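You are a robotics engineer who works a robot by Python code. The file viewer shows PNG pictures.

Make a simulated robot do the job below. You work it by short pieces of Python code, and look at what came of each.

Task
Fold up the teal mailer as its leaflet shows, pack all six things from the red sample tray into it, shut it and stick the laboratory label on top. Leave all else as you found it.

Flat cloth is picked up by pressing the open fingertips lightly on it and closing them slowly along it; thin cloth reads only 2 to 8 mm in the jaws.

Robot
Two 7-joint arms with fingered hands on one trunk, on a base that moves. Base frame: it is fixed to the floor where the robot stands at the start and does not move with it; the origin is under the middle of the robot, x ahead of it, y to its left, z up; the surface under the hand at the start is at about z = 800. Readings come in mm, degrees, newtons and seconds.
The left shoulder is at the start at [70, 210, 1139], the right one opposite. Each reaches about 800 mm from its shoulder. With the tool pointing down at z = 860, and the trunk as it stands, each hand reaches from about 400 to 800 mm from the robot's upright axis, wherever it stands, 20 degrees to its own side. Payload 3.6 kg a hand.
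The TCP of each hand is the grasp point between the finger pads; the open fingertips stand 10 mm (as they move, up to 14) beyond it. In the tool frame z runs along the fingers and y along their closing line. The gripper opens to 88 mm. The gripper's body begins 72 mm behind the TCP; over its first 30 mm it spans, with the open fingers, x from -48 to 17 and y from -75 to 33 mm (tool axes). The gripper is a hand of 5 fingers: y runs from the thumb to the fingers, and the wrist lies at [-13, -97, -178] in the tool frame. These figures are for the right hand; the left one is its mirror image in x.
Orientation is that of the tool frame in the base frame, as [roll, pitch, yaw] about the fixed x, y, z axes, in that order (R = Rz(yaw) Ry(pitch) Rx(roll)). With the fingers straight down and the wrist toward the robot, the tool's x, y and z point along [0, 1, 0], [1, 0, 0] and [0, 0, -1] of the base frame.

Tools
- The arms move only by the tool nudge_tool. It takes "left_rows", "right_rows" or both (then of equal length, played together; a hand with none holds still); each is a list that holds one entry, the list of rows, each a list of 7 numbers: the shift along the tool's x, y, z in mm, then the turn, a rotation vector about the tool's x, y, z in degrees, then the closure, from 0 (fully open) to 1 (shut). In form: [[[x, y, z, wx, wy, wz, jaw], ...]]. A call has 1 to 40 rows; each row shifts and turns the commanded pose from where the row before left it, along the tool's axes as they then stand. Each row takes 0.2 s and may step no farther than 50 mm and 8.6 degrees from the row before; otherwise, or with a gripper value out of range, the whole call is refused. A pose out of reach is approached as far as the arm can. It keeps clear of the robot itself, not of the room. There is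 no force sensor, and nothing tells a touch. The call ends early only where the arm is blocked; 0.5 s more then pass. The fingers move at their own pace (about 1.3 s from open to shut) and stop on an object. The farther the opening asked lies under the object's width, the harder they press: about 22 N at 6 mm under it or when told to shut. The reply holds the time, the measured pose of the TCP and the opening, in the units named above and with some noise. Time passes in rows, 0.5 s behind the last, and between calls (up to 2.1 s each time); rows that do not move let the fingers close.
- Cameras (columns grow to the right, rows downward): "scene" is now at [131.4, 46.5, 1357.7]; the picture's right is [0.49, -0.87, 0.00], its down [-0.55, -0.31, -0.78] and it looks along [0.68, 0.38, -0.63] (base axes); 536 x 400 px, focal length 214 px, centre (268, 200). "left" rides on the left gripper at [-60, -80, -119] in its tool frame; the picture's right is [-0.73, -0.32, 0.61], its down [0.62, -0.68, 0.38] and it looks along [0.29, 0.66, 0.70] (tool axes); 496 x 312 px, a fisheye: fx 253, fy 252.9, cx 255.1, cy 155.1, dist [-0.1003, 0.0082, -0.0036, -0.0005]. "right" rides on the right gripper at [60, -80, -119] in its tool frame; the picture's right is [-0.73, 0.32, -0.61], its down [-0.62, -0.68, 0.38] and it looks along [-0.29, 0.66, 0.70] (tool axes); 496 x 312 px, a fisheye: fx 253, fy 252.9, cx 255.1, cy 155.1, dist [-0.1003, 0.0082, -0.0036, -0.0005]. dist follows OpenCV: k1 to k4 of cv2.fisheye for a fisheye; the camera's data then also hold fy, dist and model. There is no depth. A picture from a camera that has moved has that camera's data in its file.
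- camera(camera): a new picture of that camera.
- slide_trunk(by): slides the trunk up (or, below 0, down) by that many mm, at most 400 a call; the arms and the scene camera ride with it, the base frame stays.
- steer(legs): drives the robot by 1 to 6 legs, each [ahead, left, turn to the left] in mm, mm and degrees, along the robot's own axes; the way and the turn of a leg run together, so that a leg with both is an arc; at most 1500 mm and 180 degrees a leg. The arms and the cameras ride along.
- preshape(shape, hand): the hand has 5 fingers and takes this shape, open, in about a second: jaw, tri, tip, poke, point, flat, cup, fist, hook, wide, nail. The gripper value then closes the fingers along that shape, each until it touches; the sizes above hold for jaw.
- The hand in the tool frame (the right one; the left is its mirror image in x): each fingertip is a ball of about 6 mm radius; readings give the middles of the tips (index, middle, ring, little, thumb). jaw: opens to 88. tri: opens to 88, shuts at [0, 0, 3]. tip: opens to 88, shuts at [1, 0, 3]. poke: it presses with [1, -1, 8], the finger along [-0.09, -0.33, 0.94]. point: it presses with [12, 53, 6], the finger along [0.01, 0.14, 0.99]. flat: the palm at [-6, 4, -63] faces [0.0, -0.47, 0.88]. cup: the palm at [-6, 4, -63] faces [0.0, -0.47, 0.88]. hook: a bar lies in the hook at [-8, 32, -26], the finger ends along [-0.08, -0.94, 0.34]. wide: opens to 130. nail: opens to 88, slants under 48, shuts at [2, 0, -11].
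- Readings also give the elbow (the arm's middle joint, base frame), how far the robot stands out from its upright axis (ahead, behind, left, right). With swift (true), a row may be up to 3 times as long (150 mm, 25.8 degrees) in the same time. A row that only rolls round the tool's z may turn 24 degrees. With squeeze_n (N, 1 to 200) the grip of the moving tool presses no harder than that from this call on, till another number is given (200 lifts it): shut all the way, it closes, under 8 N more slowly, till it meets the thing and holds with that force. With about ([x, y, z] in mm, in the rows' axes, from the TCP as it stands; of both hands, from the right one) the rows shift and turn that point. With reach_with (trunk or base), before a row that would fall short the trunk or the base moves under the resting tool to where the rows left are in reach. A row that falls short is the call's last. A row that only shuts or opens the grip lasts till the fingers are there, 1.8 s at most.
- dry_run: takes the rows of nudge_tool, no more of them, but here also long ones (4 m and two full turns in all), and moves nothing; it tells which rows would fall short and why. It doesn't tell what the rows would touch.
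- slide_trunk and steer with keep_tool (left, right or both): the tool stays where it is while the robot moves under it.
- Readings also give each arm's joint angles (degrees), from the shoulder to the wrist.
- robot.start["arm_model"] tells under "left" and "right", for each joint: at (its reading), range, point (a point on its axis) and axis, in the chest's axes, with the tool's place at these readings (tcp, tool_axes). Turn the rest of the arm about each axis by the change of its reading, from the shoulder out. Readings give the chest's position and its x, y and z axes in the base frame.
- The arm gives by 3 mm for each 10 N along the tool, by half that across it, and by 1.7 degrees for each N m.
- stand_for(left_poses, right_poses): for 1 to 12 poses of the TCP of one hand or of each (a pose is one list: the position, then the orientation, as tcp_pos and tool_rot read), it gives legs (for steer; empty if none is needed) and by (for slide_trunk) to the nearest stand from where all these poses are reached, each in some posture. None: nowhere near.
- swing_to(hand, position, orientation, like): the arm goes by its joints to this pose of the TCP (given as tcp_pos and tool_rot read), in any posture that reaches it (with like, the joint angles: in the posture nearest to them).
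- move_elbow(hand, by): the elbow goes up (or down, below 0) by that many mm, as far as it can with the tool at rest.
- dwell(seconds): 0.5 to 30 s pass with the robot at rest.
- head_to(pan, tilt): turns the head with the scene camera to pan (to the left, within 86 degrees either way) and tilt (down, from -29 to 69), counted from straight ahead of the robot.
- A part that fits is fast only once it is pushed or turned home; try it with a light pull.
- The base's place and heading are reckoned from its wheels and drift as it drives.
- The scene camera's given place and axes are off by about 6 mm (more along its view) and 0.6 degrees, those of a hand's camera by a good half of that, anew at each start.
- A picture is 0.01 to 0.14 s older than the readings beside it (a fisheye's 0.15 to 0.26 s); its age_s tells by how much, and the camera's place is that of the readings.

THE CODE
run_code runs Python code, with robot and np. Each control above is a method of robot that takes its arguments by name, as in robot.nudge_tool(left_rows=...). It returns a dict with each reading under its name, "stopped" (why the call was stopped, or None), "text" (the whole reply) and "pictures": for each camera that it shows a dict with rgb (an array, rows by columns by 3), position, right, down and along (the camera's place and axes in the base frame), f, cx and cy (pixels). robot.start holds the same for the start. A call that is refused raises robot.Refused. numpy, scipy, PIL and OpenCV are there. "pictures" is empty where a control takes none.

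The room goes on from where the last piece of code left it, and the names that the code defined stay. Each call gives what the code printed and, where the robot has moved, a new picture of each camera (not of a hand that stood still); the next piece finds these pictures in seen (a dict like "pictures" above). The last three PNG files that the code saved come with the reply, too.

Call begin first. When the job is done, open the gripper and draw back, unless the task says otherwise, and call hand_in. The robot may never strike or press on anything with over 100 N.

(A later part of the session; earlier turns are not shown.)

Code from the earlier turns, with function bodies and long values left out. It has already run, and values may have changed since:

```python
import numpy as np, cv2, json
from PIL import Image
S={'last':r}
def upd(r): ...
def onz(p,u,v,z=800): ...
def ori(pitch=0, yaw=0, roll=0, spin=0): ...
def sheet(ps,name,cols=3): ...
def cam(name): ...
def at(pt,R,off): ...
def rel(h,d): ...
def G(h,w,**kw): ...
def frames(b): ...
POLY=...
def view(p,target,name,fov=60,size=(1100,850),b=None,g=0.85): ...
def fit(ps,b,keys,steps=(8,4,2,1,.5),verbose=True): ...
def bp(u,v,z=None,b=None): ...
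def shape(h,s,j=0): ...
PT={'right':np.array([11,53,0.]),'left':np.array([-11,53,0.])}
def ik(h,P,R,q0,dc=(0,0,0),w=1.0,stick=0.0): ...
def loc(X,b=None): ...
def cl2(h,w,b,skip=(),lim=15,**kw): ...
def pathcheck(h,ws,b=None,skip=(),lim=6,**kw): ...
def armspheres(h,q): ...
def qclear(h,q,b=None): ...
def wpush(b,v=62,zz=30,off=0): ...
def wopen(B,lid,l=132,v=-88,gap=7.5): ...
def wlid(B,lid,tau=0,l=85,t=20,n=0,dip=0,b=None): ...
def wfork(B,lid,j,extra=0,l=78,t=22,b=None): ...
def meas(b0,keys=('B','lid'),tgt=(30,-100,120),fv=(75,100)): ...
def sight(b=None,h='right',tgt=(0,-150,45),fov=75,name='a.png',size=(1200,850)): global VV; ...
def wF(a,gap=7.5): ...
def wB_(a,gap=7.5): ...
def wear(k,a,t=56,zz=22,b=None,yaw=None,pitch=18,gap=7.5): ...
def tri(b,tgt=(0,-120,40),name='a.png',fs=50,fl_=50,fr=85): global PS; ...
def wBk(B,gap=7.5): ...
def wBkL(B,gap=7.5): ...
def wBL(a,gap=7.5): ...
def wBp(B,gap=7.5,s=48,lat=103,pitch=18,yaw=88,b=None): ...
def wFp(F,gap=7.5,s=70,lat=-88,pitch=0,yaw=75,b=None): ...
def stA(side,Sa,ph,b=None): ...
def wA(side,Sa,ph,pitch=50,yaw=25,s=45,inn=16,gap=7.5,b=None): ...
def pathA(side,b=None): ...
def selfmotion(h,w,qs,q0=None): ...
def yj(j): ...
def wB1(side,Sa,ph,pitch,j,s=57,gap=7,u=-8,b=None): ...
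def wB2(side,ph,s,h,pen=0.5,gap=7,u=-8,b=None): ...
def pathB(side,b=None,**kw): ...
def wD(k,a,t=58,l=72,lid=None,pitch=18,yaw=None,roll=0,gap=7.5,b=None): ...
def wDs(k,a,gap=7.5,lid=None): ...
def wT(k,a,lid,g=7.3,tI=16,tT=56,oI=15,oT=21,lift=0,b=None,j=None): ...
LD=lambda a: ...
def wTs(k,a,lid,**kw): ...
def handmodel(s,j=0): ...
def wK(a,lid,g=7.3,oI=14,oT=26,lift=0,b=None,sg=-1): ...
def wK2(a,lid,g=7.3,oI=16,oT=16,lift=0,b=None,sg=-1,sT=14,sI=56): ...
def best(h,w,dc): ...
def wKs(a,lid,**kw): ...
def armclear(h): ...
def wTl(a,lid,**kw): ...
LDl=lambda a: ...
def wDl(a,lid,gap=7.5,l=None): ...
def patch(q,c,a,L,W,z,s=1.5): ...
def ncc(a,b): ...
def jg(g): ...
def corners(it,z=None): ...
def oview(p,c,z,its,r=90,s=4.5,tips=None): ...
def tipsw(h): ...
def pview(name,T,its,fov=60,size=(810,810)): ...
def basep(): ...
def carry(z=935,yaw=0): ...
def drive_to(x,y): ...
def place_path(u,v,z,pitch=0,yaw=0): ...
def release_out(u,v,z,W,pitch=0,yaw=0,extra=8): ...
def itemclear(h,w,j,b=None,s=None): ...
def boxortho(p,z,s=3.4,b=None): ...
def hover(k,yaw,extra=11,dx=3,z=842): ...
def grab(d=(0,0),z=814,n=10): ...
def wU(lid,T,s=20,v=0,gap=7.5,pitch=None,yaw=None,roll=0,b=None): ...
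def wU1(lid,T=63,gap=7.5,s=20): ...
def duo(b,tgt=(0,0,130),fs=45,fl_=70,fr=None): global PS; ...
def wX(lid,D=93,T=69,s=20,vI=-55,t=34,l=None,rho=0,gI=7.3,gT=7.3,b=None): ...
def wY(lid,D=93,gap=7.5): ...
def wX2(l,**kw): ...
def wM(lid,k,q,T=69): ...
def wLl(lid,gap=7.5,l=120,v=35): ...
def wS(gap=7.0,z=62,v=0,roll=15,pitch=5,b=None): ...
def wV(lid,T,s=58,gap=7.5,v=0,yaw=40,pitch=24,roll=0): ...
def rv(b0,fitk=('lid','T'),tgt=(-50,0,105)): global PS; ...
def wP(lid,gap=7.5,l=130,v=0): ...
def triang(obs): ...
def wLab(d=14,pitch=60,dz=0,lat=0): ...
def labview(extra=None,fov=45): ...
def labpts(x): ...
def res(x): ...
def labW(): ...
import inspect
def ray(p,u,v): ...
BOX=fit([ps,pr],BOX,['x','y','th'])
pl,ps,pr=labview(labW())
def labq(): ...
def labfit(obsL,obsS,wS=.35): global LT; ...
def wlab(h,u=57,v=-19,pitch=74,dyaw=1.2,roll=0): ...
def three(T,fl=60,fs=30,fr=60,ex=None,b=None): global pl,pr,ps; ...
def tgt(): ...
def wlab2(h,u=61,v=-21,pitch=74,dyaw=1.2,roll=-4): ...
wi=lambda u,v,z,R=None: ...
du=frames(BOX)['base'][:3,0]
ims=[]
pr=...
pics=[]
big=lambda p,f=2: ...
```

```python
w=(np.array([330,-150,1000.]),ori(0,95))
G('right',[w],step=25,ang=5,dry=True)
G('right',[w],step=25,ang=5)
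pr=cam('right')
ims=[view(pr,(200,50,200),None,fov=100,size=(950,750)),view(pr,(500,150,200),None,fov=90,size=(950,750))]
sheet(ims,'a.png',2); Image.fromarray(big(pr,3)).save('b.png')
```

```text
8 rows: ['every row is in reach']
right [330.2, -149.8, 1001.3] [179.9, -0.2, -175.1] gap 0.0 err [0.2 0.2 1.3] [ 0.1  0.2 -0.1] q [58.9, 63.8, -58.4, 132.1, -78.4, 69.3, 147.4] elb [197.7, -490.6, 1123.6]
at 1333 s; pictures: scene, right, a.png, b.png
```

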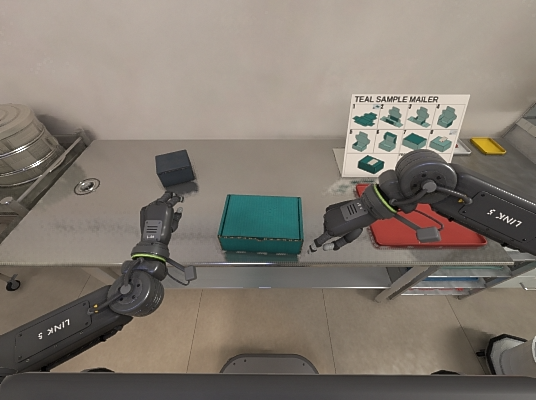

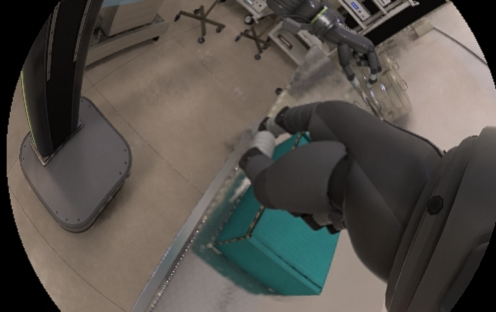

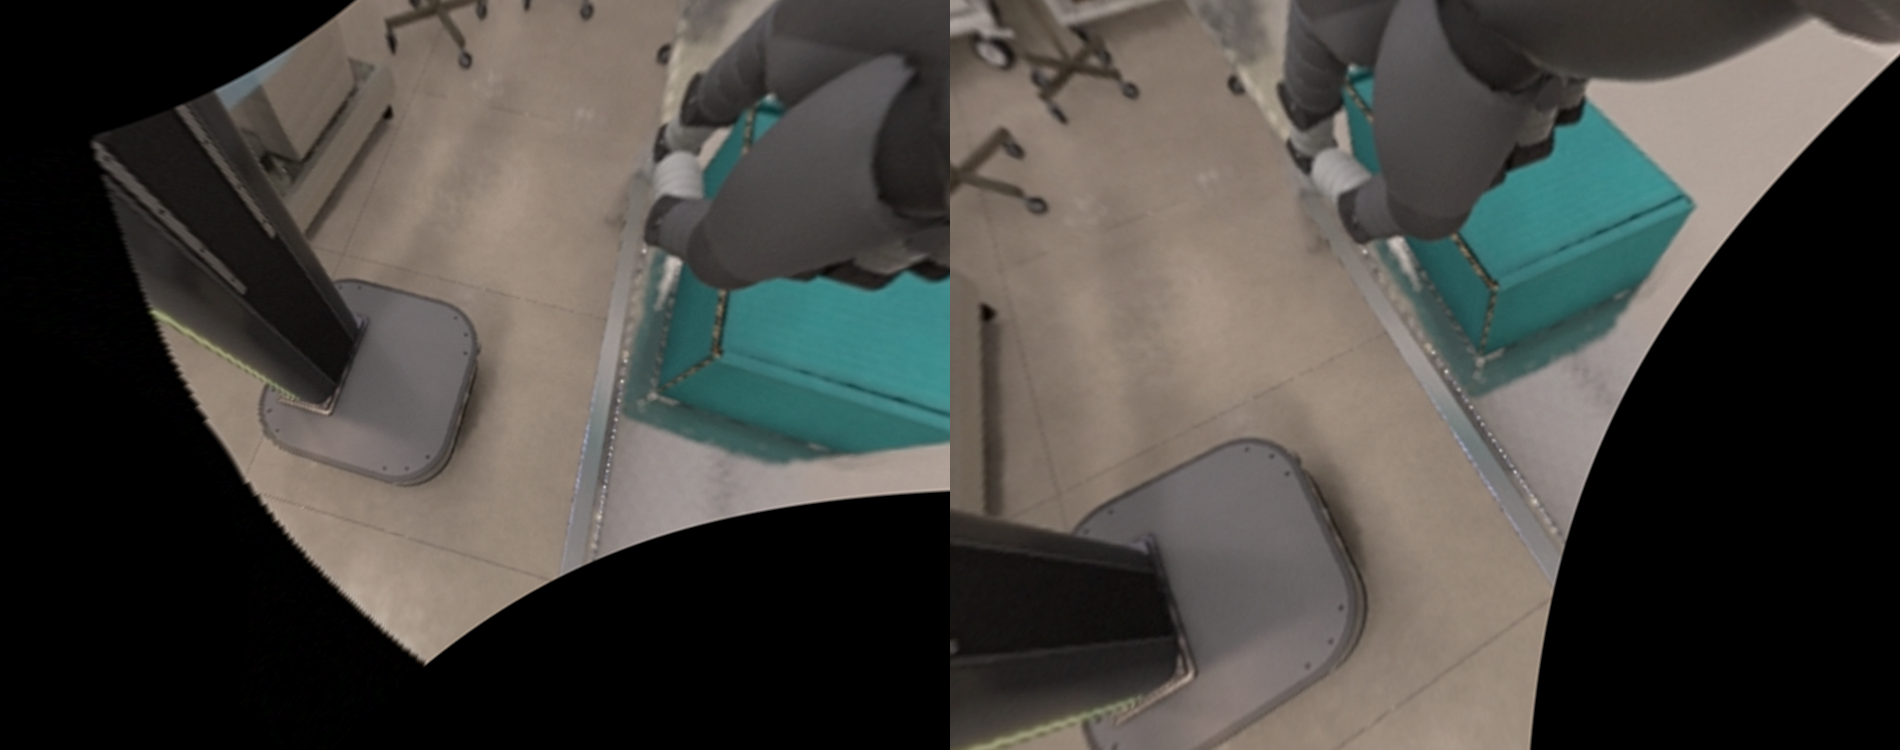

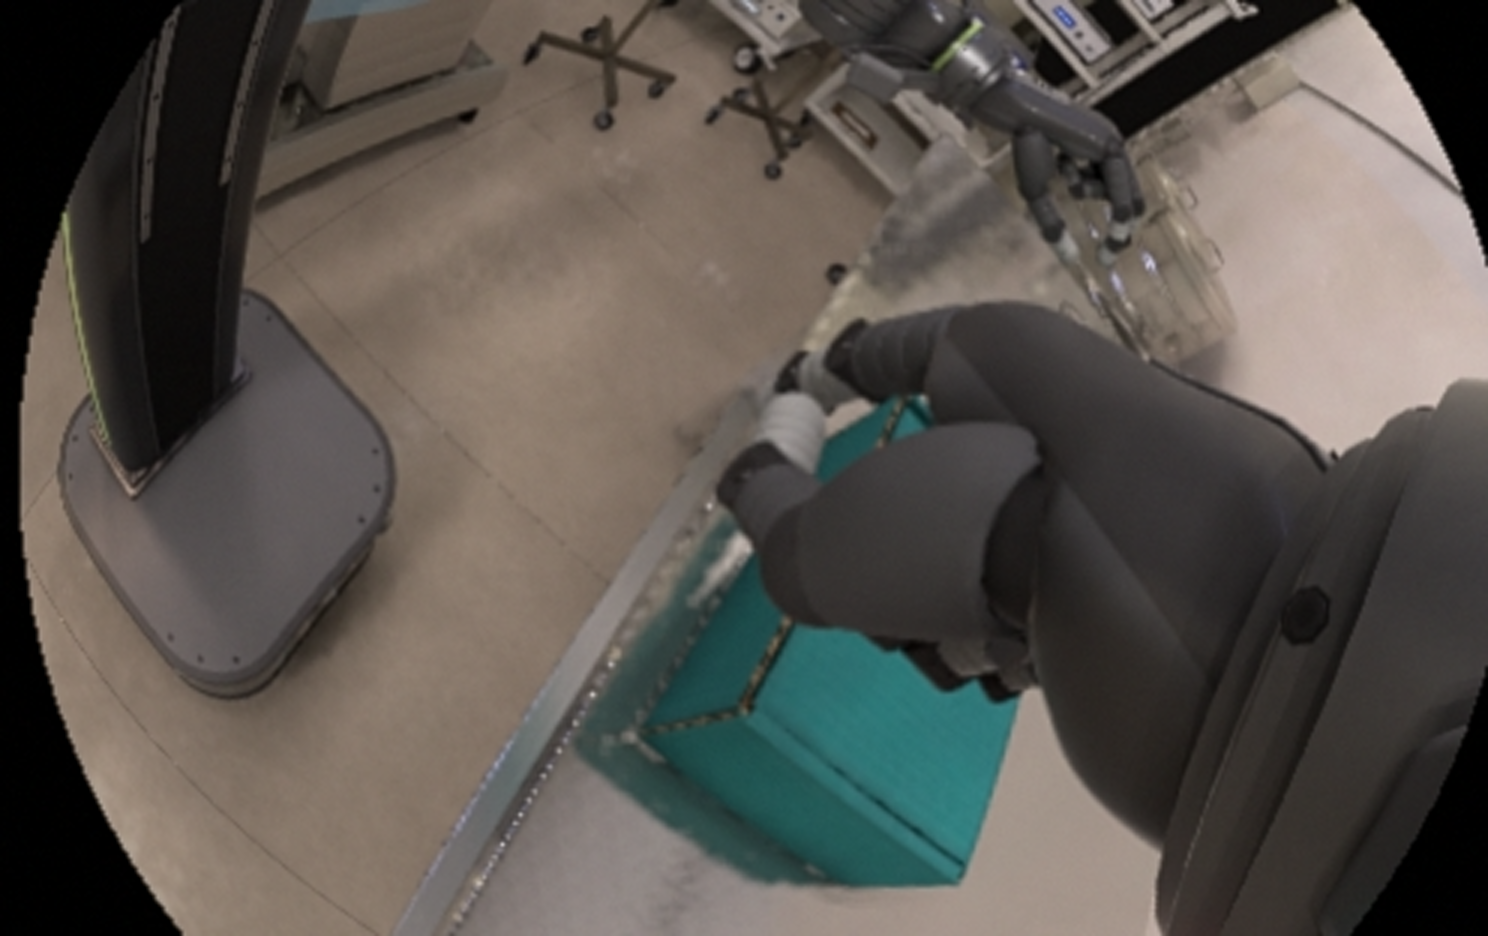

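```python
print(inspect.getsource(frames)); 
for k,v in POLY.items(): print(k,np.round(np.array(v)).tolist())
import types
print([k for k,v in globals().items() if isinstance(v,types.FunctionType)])
```

```text
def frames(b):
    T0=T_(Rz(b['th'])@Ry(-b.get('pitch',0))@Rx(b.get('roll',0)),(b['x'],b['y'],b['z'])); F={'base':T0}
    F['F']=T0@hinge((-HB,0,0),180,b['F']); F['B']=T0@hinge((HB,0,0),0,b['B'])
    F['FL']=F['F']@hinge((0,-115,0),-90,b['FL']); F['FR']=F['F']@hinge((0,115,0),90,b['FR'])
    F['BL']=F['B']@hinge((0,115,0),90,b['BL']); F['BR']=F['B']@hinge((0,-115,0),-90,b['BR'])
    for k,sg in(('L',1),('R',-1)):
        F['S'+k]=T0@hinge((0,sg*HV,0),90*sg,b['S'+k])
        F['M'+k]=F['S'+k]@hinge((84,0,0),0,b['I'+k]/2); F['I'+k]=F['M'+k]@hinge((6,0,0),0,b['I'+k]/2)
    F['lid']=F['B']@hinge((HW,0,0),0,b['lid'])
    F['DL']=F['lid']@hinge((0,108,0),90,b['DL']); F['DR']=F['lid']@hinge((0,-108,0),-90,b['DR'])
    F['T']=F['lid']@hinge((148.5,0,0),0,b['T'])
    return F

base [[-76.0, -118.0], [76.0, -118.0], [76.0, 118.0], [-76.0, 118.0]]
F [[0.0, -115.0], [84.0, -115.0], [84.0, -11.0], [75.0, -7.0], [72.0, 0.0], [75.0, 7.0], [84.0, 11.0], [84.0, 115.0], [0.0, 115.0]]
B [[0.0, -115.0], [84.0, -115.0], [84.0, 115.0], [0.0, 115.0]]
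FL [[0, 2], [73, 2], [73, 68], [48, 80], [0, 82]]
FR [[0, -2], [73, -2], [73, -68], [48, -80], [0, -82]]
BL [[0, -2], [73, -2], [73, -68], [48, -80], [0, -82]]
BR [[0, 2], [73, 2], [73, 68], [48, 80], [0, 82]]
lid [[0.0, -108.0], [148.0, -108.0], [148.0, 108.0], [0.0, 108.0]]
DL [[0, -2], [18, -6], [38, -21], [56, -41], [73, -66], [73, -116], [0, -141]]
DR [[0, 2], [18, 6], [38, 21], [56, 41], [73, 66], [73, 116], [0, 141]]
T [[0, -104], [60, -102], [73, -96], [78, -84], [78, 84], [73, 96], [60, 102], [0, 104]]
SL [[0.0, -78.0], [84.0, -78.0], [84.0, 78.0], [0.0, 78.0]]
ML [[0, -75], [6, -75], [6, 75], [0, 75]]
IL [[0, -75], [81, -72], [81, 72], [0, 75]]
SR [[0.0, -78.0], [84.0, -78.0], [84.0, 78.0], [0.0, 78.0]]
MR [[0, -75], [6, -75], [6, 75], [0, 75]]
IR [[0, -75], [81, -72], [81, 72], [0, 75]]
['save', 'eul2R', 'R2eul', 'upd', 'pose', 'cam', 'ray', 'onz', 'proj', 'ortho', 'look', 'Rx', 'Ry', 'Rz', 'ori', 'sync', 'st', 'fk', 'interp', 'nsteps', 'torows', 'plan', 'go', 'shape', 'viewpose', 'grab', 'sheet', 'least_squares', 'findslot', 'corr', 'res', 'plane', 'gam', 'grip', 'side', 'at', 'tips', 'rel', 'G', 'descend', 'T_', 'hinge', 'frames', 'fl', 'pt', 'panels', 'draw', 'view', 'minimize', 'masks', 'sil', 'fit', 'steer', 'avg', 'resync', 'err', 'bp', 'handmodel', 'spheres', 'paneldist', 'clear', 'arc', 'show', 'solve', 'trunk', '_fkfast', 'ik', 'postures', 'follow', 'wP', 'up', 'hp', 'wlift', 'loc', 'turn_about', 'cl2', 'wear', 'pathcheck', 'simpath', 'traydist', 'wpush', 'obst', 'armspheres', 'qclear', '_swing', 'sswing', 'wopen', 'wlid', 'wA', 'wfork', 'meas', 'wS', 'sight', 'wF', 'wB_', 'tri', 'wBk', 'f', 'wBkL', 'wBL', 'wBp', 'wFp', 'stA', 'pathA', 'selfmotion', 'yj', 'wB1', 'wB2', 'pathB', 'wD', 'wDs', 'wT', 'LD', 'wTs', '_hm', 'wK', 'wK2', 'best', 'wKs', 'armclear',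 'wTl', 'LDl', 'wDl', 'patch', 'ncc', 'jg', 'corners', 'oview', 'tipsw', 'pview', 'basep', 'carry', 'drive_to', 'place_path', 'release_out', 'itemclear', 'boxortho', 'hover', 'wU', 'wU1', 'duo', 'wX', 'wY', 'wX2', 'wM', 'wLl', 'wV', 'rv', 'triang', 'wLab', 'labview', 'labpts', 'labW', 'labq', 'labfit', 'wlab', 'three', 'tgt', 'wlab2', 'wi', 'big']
at 1333 s; pictures: none, as the robot has not moved
```

```python
def ray(p,u,v):
    x=(u-p['cx'])/p['f']; y=(v-p['cy'])/p.get('fy',p['f'])
    if p.get('model')=='fisheye':
        td=np.hypot(x,y); k=p['dist']; t=td
        for _ in range(20): t=td/(1+k[0]*t**2+k[1]*t**4+k[2]*t**6+k[3]*t**8)
        s=np.sin(t)/max(td,1e-9); return np.cos(t)*np.array(p['along'])+s*x*np.array(p['right'])+s*y*np.array(p['down'])
    return np.array(p['along'])+x*np.array(p['right'])+y*np.array(p['down'])
G('right',[(np.array([480,-230,1000.]),ori(10,78))],step=25,ang=5)
shape('left','point')
def wN(u,z,v=0,pitch=60,yaw=0,roll=0): return at(bp(u,v,z),ori(pitch,BOX['th']+yaw,roll),PT['left'])
ql=np.array(S['last']['left_joint angles'])
for pitch in (45,60,70):
  for yaw in (0,-15,-30):
    w=wN(-78,880,pitch=pitch,yaw=yaw); a=ik('left',*w,ql); print(pitch,yaw,'e%.0f m%.0f'%(a[1],a[2]),a[0].round(),cl2('left',w,BOX,lim=25))
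```

```text
right [479.6, -229.5, 1001.8] [169.7, -0.2, 168.2] gap 0.0 err [-0.4  0.5  1.8] [0.3 0.1 0.2] q [57.1, 61.4, -53.1, 99.1, -68.5, 67.2, 129.0] elb [202.9, -481.5, 1119.1]
left point [[-12.5, 51.7, 0.4], [8.6, -5.2, -48.3], [20.8, -8.0, -52.4], [30.8, -7.8, -56.0], [-14.9, 26.0, -23.4]] None
45 0 e0 m25 [-18.  16. -46. 119. -76. -47.  76.] [(-1.1, 'F', 'f0'), (1.6, 'T', 'f0'), (1.7, 'lid', 'f0')]
45 -15 e0 m22 [-11.  32. -48. 122. -64. -38.  79.] [(-1.1, 'F', 'f0'), (1.6, 'T', 'f0'), (1.7, 'lid', 'f0')]
45 -30 e0 m23 [ -8.  40. -44. 121. -56. -20.  80.] [(-1.1, 'F', 'f0'), (1.6, 'T', 'f0'), (1.7, 'lid', 'f0'), (12.4, 'F', 'curl3'), (14.0, 'F', 'curl2')]
60 0 e0 m30 [ -13.   18.  -50.  106. -103.  -51.  104.] [(-1.1, 'F', 'f0'), (1.6, 'T', 'f0'), (1.7, 'lid', 'f0')]
60 -15 e0 m35 [ -4.  33. -57. 109. -98. -45. 114.] [(-1.1, 'F', 'f0'), (1.6, 'T', 'f0'), (1.7, 'lid', 'f0')]
60 -30 e0 m36 [  12.   45.  -72.  108. -100.  -43.  130.] [(-1.1, 'F', 'f0'), (1.6, 'T', 'f0'), (1.7, 'lid', 'f0'), (12.2, 'F', 'curl3'), (12.8, 'F', 'curl2')]
70 0 e0 m22 [  -9.   17.  -52.   95. -117.  -59.  118.] [(-1.1, 'F', 'f0'), (1.6, 'T', 'f0'), (1.7, 'lid', 'f0'), (23.7, 'F', 'th')]
70 -15 e0 m26 [   1.   30.  -62.   98. -112.  -55.  128.] [(-1.1, 'F', 'f0'), (1.6, 'T', 'f0'), (1.7, 'lid', 'f0'), (22.8, 'F', 'curl1'), (22.8, 'F', 'curl2')]
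70 -30 e0 m26 [  16.   40.  -77.   97. -113.  -55.  142.] [(-1.1, 'F', 'f0'), (1.6, 'T', 'f0'), (1.7, 'lid', 'f0'), (10.6, 'F', 'curl2'), (10.6, 'F', 'curl3')]
at 1337 s; pictures: scene, right, left
```

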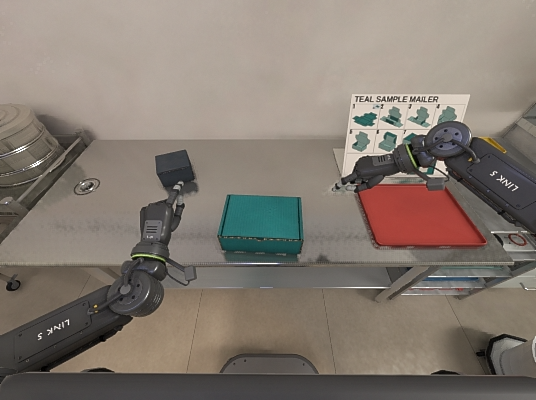

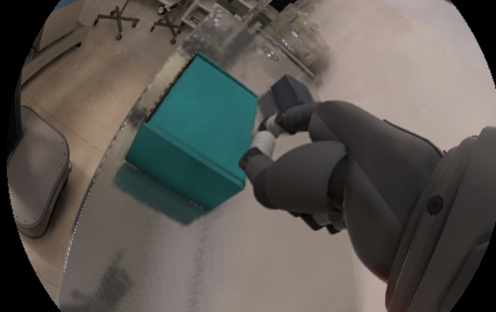

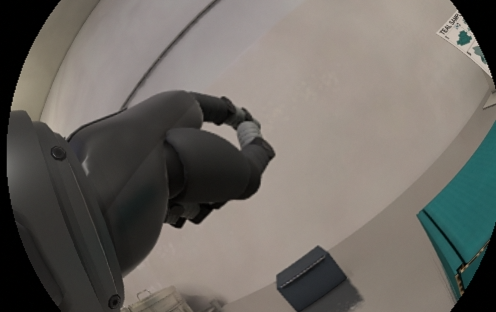

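```python
ps=cam('scene'); pr=cam('right')
for pp in ([ps],[pr],[ps,pr]): bb=fit(pp,BOX,['x','y','th'])
BOX.update(x=489.3,y=6.5,th=-2.7)
qr=np.array(S['last']['right_joint angles'])
def wBr(u,z,v=0,pitch=10,yaw=90,roll=0): return at(bp(u,v,z),ori(pitch,BOX['th']+yaw,roll),PT['right'])
for pitch,yaw,roll in ((10,90,0),(20,92,0),(20,90,-8),(20,90,8),(30,95,0)):
    w=wBr(88,866,0,pitch,yaw,roll); a=ik('right',*w,qr); print(pitch,yaw,roll,'e%.0f m%.0f'%(a[1],a[2]),a[0].round(),a[3][5].round())
    for lid in (93,55,40): print('    ',lid,cl2('right',w,dict(BOX,lid=lid),lim=15))
```

```text
{'x': 488.5, 'y': 7.3, 'th': -2.5} cost 981
{'x': 490, 'y': -12.7, 'th': -2.8} cost 1828
{'x': 489, 'y': 4.3, 'th': -2.5} cost 2907
10 90 0 e0 m27 [ 72.  18. -92.  48. -50.  54. 101.] [ 592. -177. 1015.]
     93 [(-3.2, 'B', 'th'), (-3.2, 'lid', 'th'), (1.5, 'B', 'f0'), (1.8, 'lid', 'f0'), (2.3, 'B', 'thb')]
     55 [(-3.2, 'B', 'th'), (-3.2, 'lid', 'th'), (1.5, 'B', 'f0'), (1.8, 'lid', 'f0'), (2.3, 'B', 'thb')]
     40 [(-3.2, 'B', 'th'), (-3.2, 'lid', 'th'), (1.5, 'B', 'f0'), (1.8, 'lid', 'f0'), (1.9, 'lid', 'thb')]
20 92 0 e0 m21 [ 68.  15. -89.  37. -37.  60.  85.] [ 598. -199.  982.]
     93 [(-1.9, 'B', 'th'), (-0.5, 'B', 'thb'), (-0.5, 'lid', 'thb'), (0.3, 'lid', 'th'), (1.7, 'B', 'f0')]
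     55 [(-1.9, 'B', 'th'), (-0.5, 'B', 'thb'), (-0.5, 'lid', 'thb'), (0.3, 'lid', 'th'), (1.7, 'B', 'f0')]
     40 [(-1.9, 'B', 'th'), (-0.5, 'B', 'thb'), (-0.5, 'lid', 'thb'), (0.3, 'lid', 'th'), (1.7, 'B', 'f0')]
20 90 -8 e0 m32 [ 65.  22. -83.  52. -46.  49.  87.] [ 575. -199.  984.]
     93 [(-5.6, 'B', 'thb'), (-5.5, 'lid', 'thb'), (-4.7, 'B', 'th'), (-0.9, 'B', 'f0'), (-0.9, 'lid', 'f0')]
     55 [(-5.6, 'B', 'thb'), (-5.5, 'lid', 'thb'), (-4.7, 'B', 'th'), (-0.9, 'B', 'f0'), (-0.9, 'lid', 'f0')]
     40 [(-5.6, 'B', 'thb'), (-5.5, 'lid', 'thb'), (-4.7, 'B', 'th'), (-0.9, 'B', 'f0'), (-0.9, 'lid', 'f0')]
20 90 8 e0 m14 [ 69.  10. -91.  27. -33.  67.  89.] [ 607. -201.  977.]
     93 [(-1.2, 'B', 'th'), (-0.8, 'B', 'thb'), (-0.7, 'lid', 'thb'), (0.5, 'lid', 'th'), (1.9, 'B', 'f0')]
     55 [(-1.2, 'B', 'th'), (-0.8, 'B', 'thb'), (-0.7, 'lid', 'thb'), (0.5, 'lid', 'th'), (1.9, 'B', 'f0')]
     40 [(-1.2, 'B', 'th'), (-0.8, 'B', 'thb'), (-0.7, 'lid', 'thb'), (0.5, 'lid', 'th'), (1.9, 'B', 'f0')]
30 95 0 e6 m5 [ 64.   4. -70.  12. -43.  76.  71.] [ 601. -215.  948.]
     93 [(0.2, 'B', 'th'), (1.9, 'B', 'f0'), (2.9, 'lid', 'f0'), (4.0, 'B', 'thb'), (6.0, 'lid', 'th')]
     55 [(0.2, 'B', 'th'), (1.9, 'B', 'f0'), (2.9, 'lid', 'f0'), (4.0, 'B', 'thb'), (6.0, 'lid', 'th')]
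     40 [(0.2, 'B', 'th'), (1.9, 'B', 'f0'), (2.9, 'lid', 'f0'), (4.0, 'B', 'thb'), (6.0, 'lid', 'th')]
at 1337 s; pictures: none, as the robot has not moved
```

```python
drive_to(22,-10)
ps=cam('scene'); bb=fit([ps],BOX,['x','y','th'])
qr=np.array(S['last']['right_joint angles']); ql=np.array(S['last']['left_joint angles'])
for pitch,yaw,roll in ((10,97,0),(5,97,0),(10,100,-3)):
    w=wBr(88,872,5,pitch,yaw,roll); a=ik('right',*w,qr); print(pitch,yaw,roll,'e%.0f m%.0f'%(a[1],a[2]),a[0].round(),a[3][5].round())
    for lid in (93,40): print('    ',lid,cl2('right',w,dict(BOX,lid=lid),lim=15))
for pitch,yaw in ((55,0),(55,-10)):
    w=wN(-78,880,pitch=pitch,yaw=yaw); a=ik('left',*w,ql); print(pitch,yaw,'e%.0f m%.0f'%(a[1],a[2]),a[0].round())
    w=wN(-45,990,pitch=pitch,yaw=yaw); a=ik('left',*w,ql); print(pitch,yaw,'e%.0f m%.0f'%(a[1],a[2]),a[0].round())
Image.fromarray(boxortho(ps,885)).save('a.png')
```

```text
base [23.6, -9.1, 0.0] chest [25.8, -10.2, 1195.7] None gap 0.0
{'x': 489.3, 'y': 6.5, 'th': -3.9} cost 1031
10 97 0 e0 m26 [ 74.  22. -95.  58. -49.  55. 100.] [ 614. -169. 1021.]
     93 [(1.6, 'B', 'f0'), (1.6, 'lid', 'f0'), (2.1, 'B', 'th'), (2.1, 'lid', 'th'), (12.6, 'B', 'thb')]
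     40 [(1.6, 'B', 'f0'), (1.6, 'lid', 'f0'), (2.1, 'B', 'th'), (2.1, 'lid', 'th'), (12.4, 'lid', 'thb')]
5 97 0 e0 m26 [ 76.  22. -97.  59. -53.  55. 106.] [ 613. -155. 1036.]
     93 [(1.4, 'B', 'f0'), (1.4, 'lid', 'f0'), (3.4, 'B', 'th'), (3.4, 'lid', 'th')]
     40 [(1.4, 'B', 'f0'), (1.4, 'lid', 'f0'), (3.4, 'B', 'th'), (3.4, 'lid', 'th')]
10 100 -3 e0 m26 [ 74.  22. -94.  57. -49.  55.  95.] [ 616. -168. 1022.]
     93 [(1.1, 'B', 'f0'), (1.1, 'lid', 'f0'), (2.6, 'B', 'th'), (2.6, 'lid', 'th'), (14.2, 'B', 'thb')]
     40 [(1.1, 'B', 'f0'), (1.1, 'lid', 'f0'), (2.6, 'B', 'th'), (2.6, 'lid', 'th'), (14.1, 'lid', 'thb')]
55 0 e0 m30 [ -20.   19.  -51.  113. -100.  -51.   97.]
55 0 e0 m13 [-17.  15. -47. 131. -78. -47.  66.]
55 -10 e0 m29 [-15.  29. -54. 115. -95. -46. 101.]
55 -10 e0 m10 [-14.  25. -46. 134. -67. -42.  67.]
at 1339 s; pictures: scene, right, left, a.png
```

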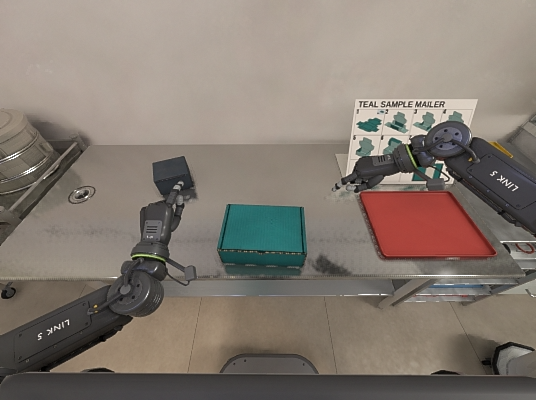

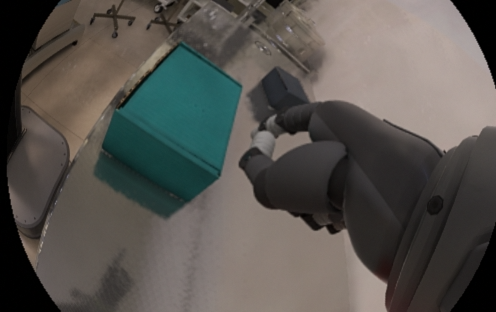

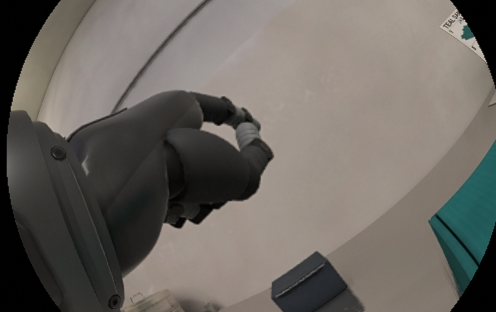

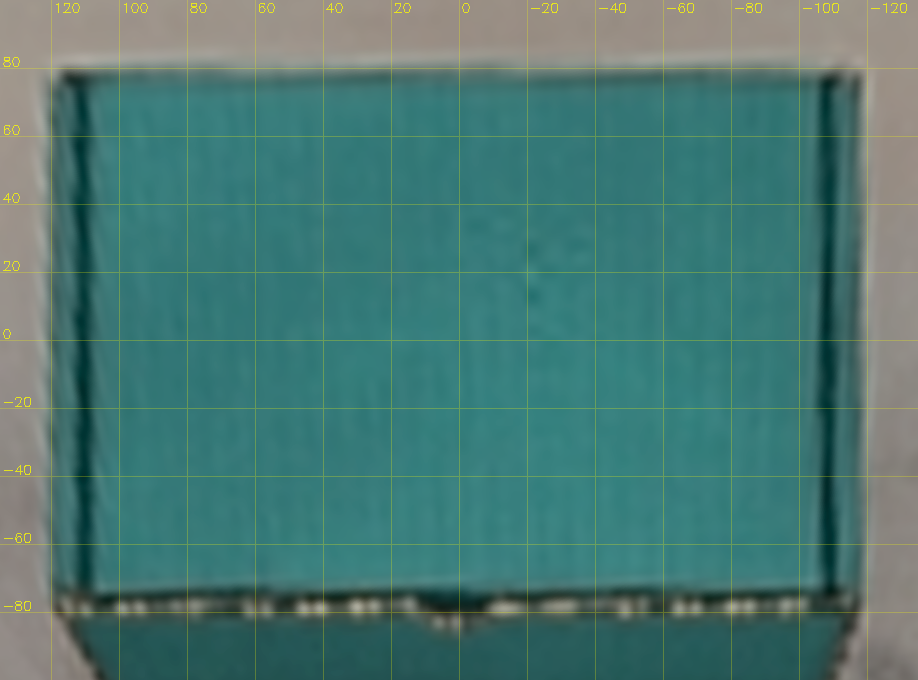

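```python
print(onz(ps,347,185,801),onz(ps,336,155,801))
w=wBr(88,872,5,8,96); a=ik('right',*w,qr); print(a[0].round(),qclear('right',a[0]))
for w in (wBr(100,950,-60,8,90),wBr(100,950,5,8,96)):
    a=ik('right',*w,qr); print(a[0].round(),a[2],qclear('right',a[0]))
```

```text
[ 736.7 -313.6  801. ] [ 922.6 -307.9  801. ]
[ 74.  23. -95.  60. -52.  54. 104.] {'box': np.float64(2.2771481457130793), 'leaflet': np.float64(120.70892806080715), 'tray': np.float64(213.89360630534856), 'dispenser': np.float64(279.95205038043895), 'wall': np.float64(313.6660686501401), 'table': np.float64(65.49889776937027), 'other': np.float64(247.56599187482658)}
[ 84.  36. -98.  72. -49.  54. 111.] 26.812246462356214 {'box': np.float64(65.99578731440941), 'leaflet': np.float64(79.72047196145796), 'tray': np.float64(240.75385547957916), 'dispenser': np.float64(350.92136813999394), 'wall': np.float64(322.85518740994837), 'table': np.float64(143.49860054956605), 'other': np.float64(271.54799605265913)}
[ 85.  24. -99.  63. -46.  57. 108.] 24.396119477462662 {'box': np.float64(66.01246433990302), 'leaflet': np.float64(114.2435727222963), 'tray': np.float64(274.5844245088123), 'dispenser': np.float64(289.44681703935476), 'wall': np.float64(301.6823952000633), 'table': np.float64(143.49835238320634), 'other': np.float64(217.4779087921284)}
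at 1339 s; pictures: none, as the robot has not moved
```

```python
BOX['th']=-3.1
ws=[wBr(100,950,-60,8,90),wBr(100,930,5,8,96),wBr(94,873,5,8,96)]
G('right',ws,step=20,ang=5)
ws=[wN(-120,985,v=80,pitch=55,yaw=-5),wN(-110,920,v=0,pitch=55,yaw=-5),wN(-96,881,v=0,pitch=55,yaw=-5)]
pathcheck('left',ws)
G('left',ws,step=20,ang=5)
def tipdot(h,r=6):
    t=tipsw(h)[0]; return [t+r*np.array([np.cos(a)*.7,np.sin(a),np.cos(a)*.7]) for a in np.linspace(0,6.28,16)]
def four(Tl,Ts,Tr,fl=40,fs=16,fr=45,b=None):
    global pl,ps,pr
    pl=cam('left'); ps=cam('scene'); pr=cam('right')
    sheet([view(pl,Tl,None,fov=fl,size=(860,660),b=b,g=.7),view(ps,Ts,None,fov=fs,size=(860,660),b=b),view(pr,Tr,None,fov=fr,size=(860,660),b=b,g=.7),view(ps,bp(0,0,890),None,fov=36,size=(860,660))],'a.png',2)
    print('L tip',loc(tipsw('left')[0]).round(1),'R tip',loc(tipsw('right')[0]).round(1))
four(bp(-80,0,880),bp(-80,0,880),bp(80,0,885),b=BOX)
```

```text
right [597.1, -45.9, 864.6] [171.9, -0.4, -177.4] gap 0.0 err [ 0.  -0.4 -1. ] [ 0.1  0.4 -0.3] q [60.4, 20.5, -64.7, 58.9, -78.7, 66.9, 110.1] elb [356.8, -305.6, 1062.7]
left path 22 steps; worst []
['left hand would fall short: row 3, 5 (row 3: joint 4 at its end (1 is at the shoulder); short by 10.0 mm and 1.0 degrees; another posture of the arm reaches the last pose; with reach_with the robot looks for a place from which the rows are in reach)']
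Traceback (most recent call last):
  File "code297", line 6, in <module>
    G('left',ws,step=20,ang=5)
    ~^^^^^^^^^^^^^^^^^^^^^^^^^
  File "code16", line 13, in G
    def G(h,w,**kw): return go(**{('L' if h=='left' else 'R'):w},**kw)
                            ~~^^^^^^^^^^^^^^^^^^^^^^^^^^^^^^^^^^^^^^^^
  File "code40", line 14, in go
    print([l for l in d['text'].split('\n') if 'fingertips' not in l]); raise Short('dry run fails at chunk %d'%s)
                                                                        ^^^^^^^^^^^^^^^^^^^^^^^^^^^^^^^^^^^^^^^^^^
Short: dry run fails at chunk 0
at 1343 s; pictures: scene, right
```

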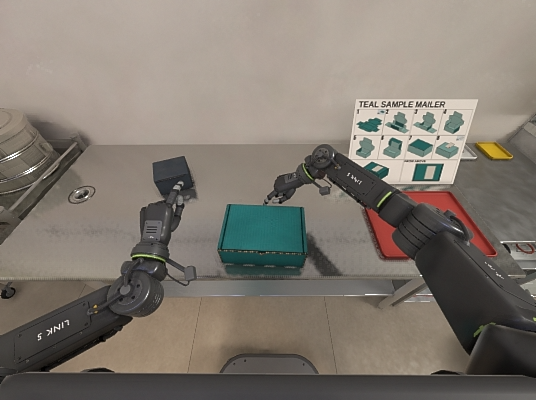

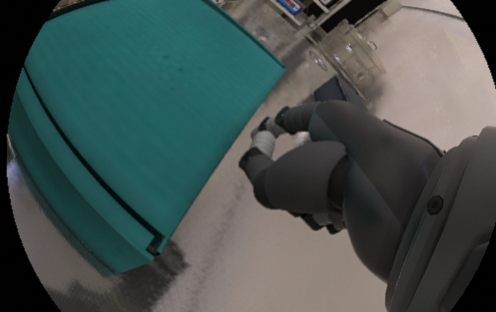

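```python
ws=[at((490,190,985),ori(58,0),PT['left']),wN(-75,945,v=130,pitch=56,yaw=-3),wN(-100,910,v=40,pitch=55,yaw=-5),wN(-96,881,v=0,pitch=55,yaw=-5)]
pathcheck('left',ws,lim=15)
G('left',ws,step=20,ang=5)
def four(Tl,Ts,Tr,fl=40,fs=16,fr=45,b=None):
    global pl,ps,pr
    pl=cam('left'); ps=cam('scene'); pr=cam('right')
    sheet([view(pl,Tl,None,fov=fl,size=(860,660),b=b,g=.7),view(ps,Ts,None,fov=fs,size=(860,660),b=b),view(pr,Tr,None,fov=fr,size=(860,660),b=b,g=.7),view(ps,bp(0,0,890),None,fov=36,size=(860,660))],'a.png',2)
    print('L tip',loc(tipsw('left')[0]).round(1),'R tip',loc(tipsw('right')[0]).round(1))
four(bp(-80,0,880),bp(-80,0,880),bp(80,0,885),b=BOX)
```

```text
left path 23 steps; worst [((12.8, 'F', 'f0'), 21), ((12.8, 'F', 'f0'), 22)]
left [363.8, 26.0, 834.3] [125.1, 0.0, 81.9] gap 80.7 err [-1.1 -0.9 -3.3] [0.  0.1 0. ] q [-13.8, 28.6, -60.5, 115.2, -95.3, -56.9, 98.8] elb [41.1, 321.6, 921.6]
L tip [-97.5  -2.4  75.4] R tip [93.8  5.1 71.8]
at 1347 s; pictures: scene, left, a.png
```

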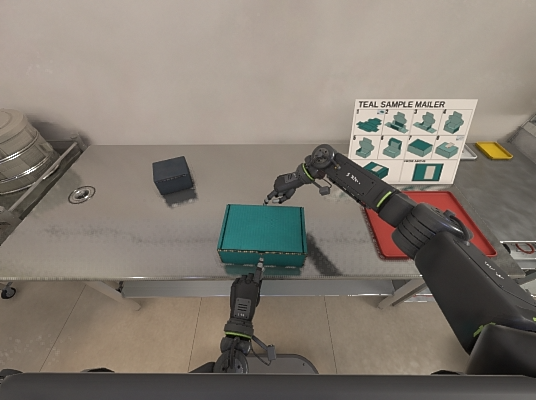

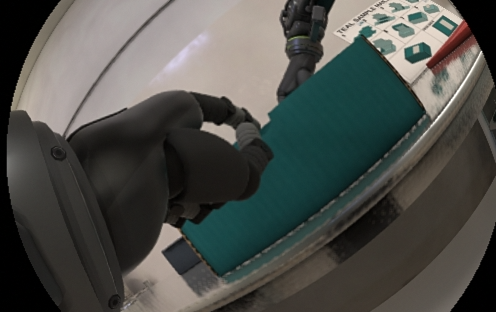

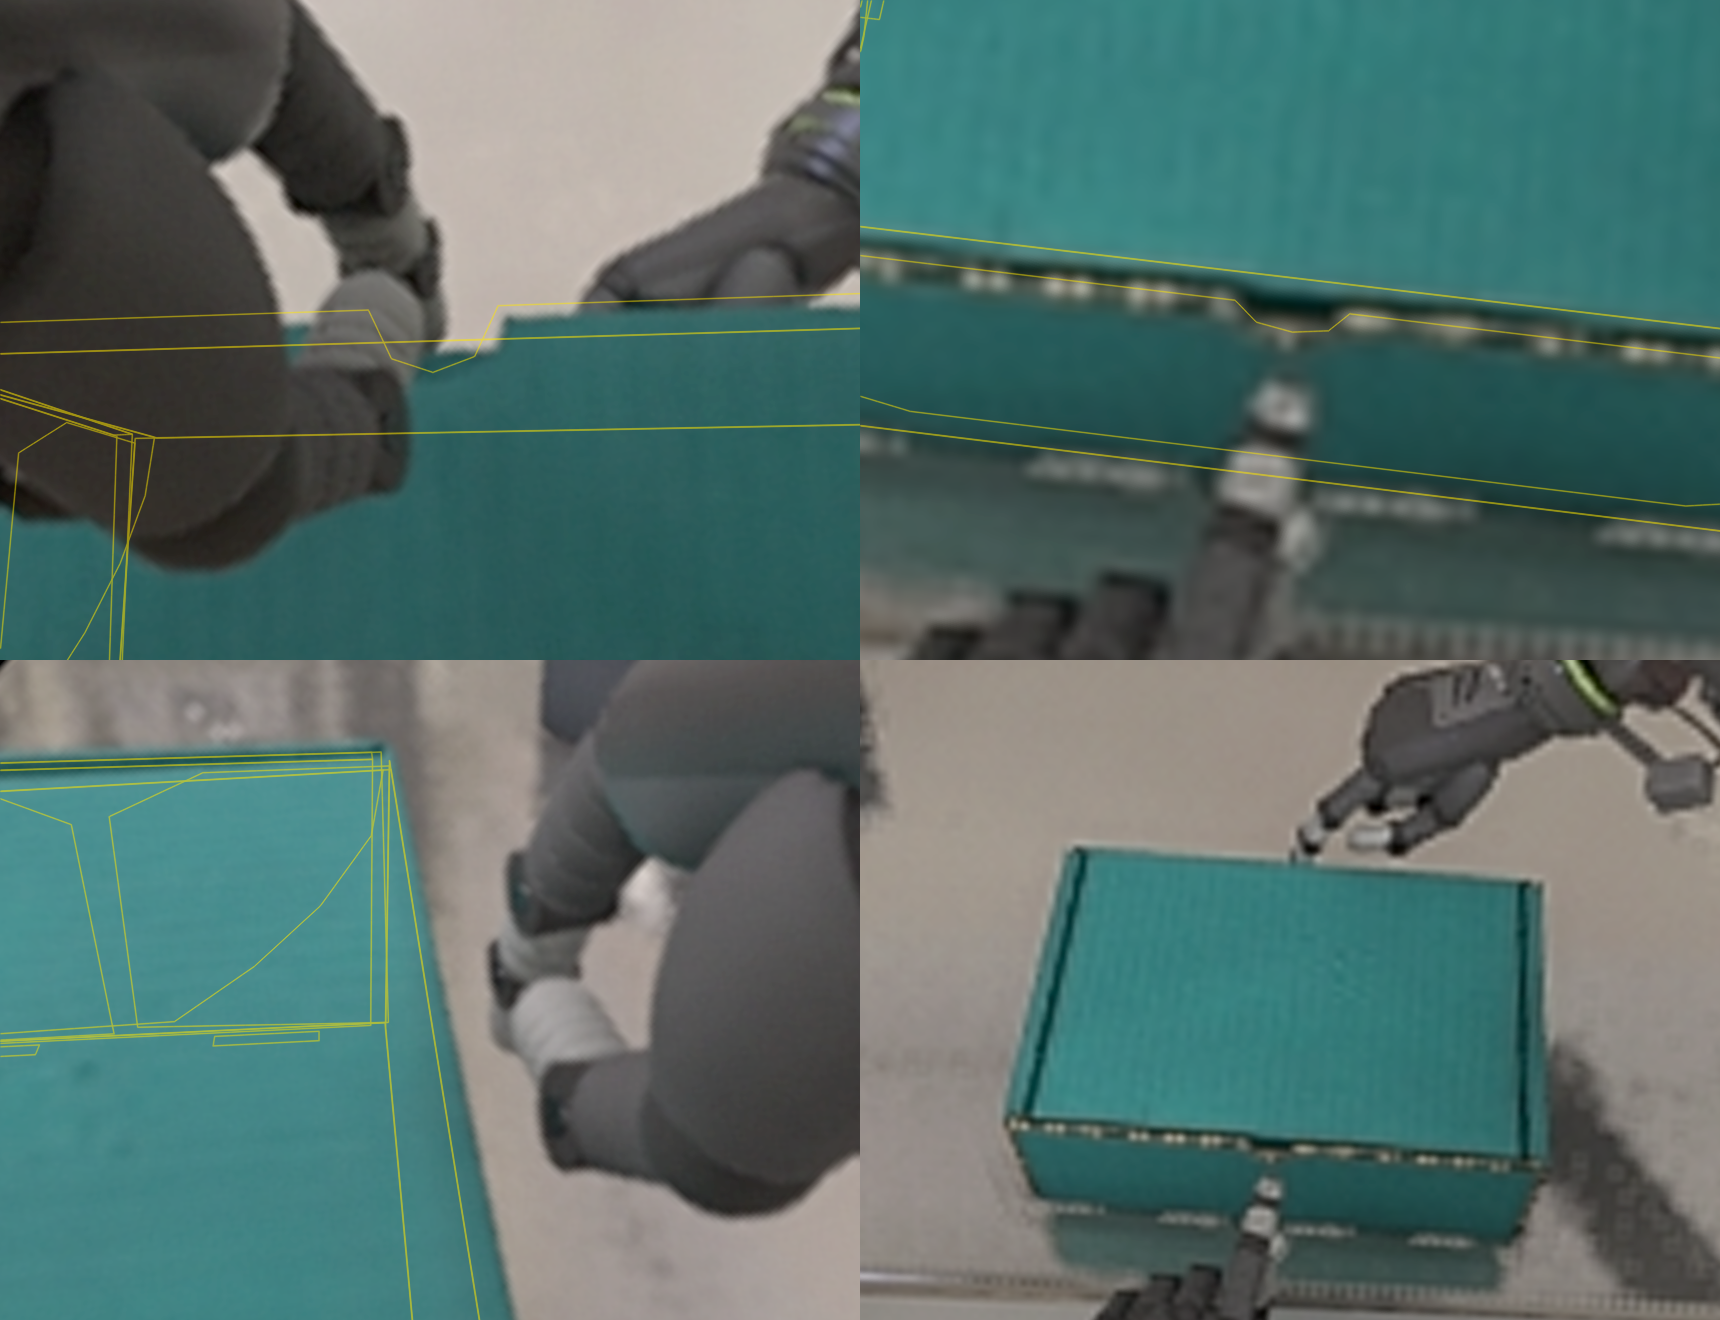

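```python
G('right',[wBr(89.5,874,5,8,96)],step=2)
NP=dict(pitch=55,yaw=-5)
G('left',[wN(-90,882,**NP)],step=3); print(loc(tipsw('left')[0]).round(1))
G('left',[wN(-79,881.5,**NP)],step=2)
four(bp(-78,0,880),bp(-78,0,880),bp(80,0,885),fl=30)
```

```text
right [591.3, -46.5, 867.5] [171.9, -0.4, -177.4] gap 0.0 err [-1.3 -1.3  0.9] [ 0.1  0.4 -0.3] q [60.0, 21.4, -64.9, 61.2, -79.0, 66.4, 111.6] elb [354.1, -305.4, 1060.6]
left [370.3, 27.4, 835.9] [125.2, 0.0, 82.0] gap 80.7 err [-0.6  0.9 -2.7] [0.  0.2 0.1] q [-13.2, 28.4, -59.9, 115.2, -94.3, -56.2, 98.4] elb [41.0, 326.0, 919.2]
[-91.   -0.6  76.9]
left [382.2, 25.1, 836.8] [125.2, 0.0, 82.0] gap 80.7 err [ 0.3 -0.8 -1.3] [0.  0.2 0.1] q [-12.0, 27.8, -59.1, 114.7, -92.9, -55.2, 97.8] elb [50.4, 320.2, 916.3]
L tip [-79.   -2.2  77.8] R tip [88.   4.8 74.5]
at 1351 s; pictures: scene, right, left, a.png
```

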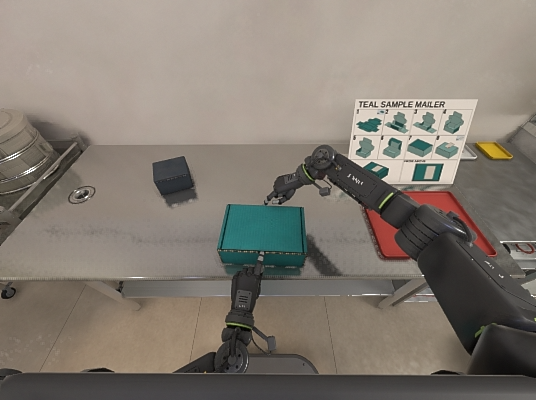

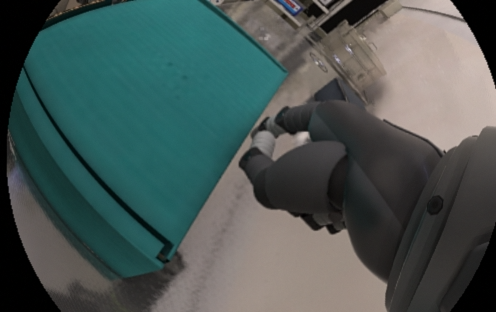

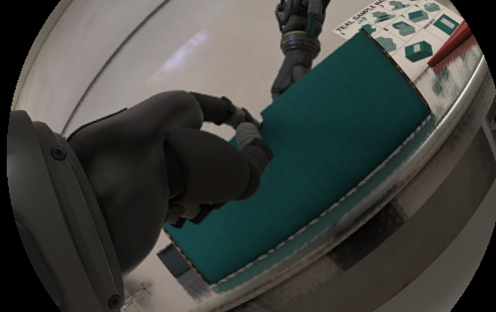

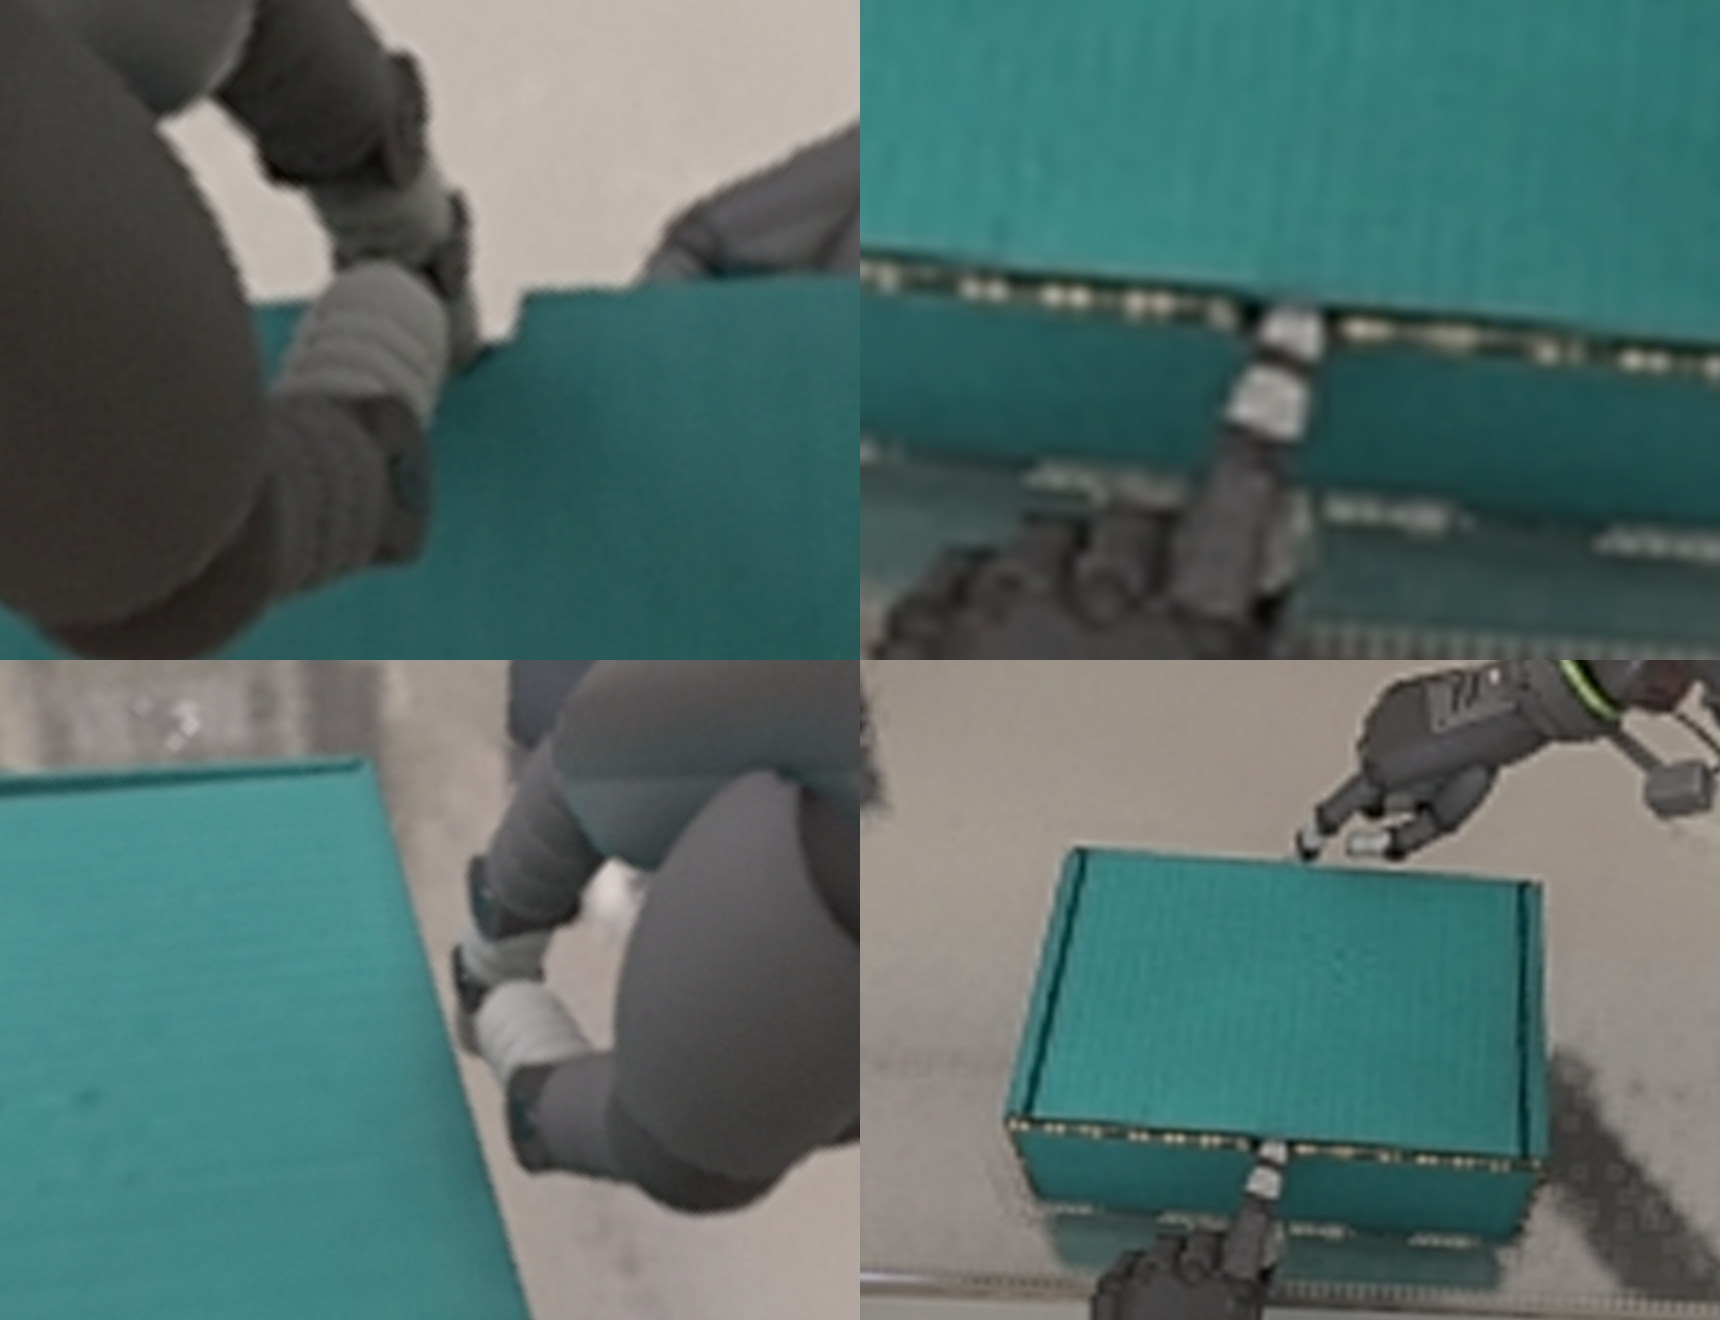

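```python
G('right',[wBr(87,874,5,8,96)],step=1)
for u in (-76,-73,-70.5):
    r=G('left',[wN(u,881,**NP)],step=1); print('   L',loc(tipsw('left')[0]).round(1),r['left_fingertips'][0],'R',loc(tipsw('right')[0]).round(1),r['right_fingertips'][0])
four(bp(-78,0,880),bp(-78,0,880),bp(80,0,885),fl=30)
```

```text
right [589.5, -45.1, 866.8] [171.9, -0.4, -177.4] gap 0.0 err [-0.6 -0.   0.2] [ 0.1  0.4 -0.3] q [59.9, 21.8, -65.0, 62.2, -79.2, 66.2, 112.1] elb [355.0, -310.9, 1056.8]
left [382.5, 26.0, 836.3] [125.0, 0.0, 81.9] gap 0.0 err [-2.4  0.2 -1.3] [0. 0. 0.] q [-11.8, 27.8, -59.0, 114.4, -92.8, -55.0, 98.1] elb [49.4, 321.4, 913.8]
   L [-78.6  -0.4  78.1] [-11.5, 52.4, 0.2] R [86.1  4.  74.3] [11.6, 54.1, -0.3]
left [387.4, 26.0, 837.0] [125.0, 0.0, 81.9] gap 80.7 err [-0.5  0.4 -0.6] [0. 0. 0.] q [-11.4, 27.7, -58.8, 114.2, -92.6, -54.7, 98.0] elb [51.3, 319.6, 917.3]
   L [-73.8   0.1  80. ] [-11.3, 53.3, -0.6] R [87.4  2.4 73.5] [10.6, 52.4, 0.1]
left [389.0, 26.7, 838.1] [124.7, 0.1, 81.8] gap 0.2 err [-1.4  1.2  0.5] [-0.1 -0.3 -0.1] q [-11.2, 27.6, -58.7, 114.2, -92.4, -54.6, 98.0] elb [54.5, 323.0, 917.4]
   L [-72.   -0.7  79.8] [-12.9, 52.5, 0.8] R [87.8  2.4 74. ] [10.6, 52.4, 0.1]
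L tip [-72.   -0.7  79.8] R tip [87.8  2.4 74. ]
at 1356 s; pictures: scene, right, left, a.png
```

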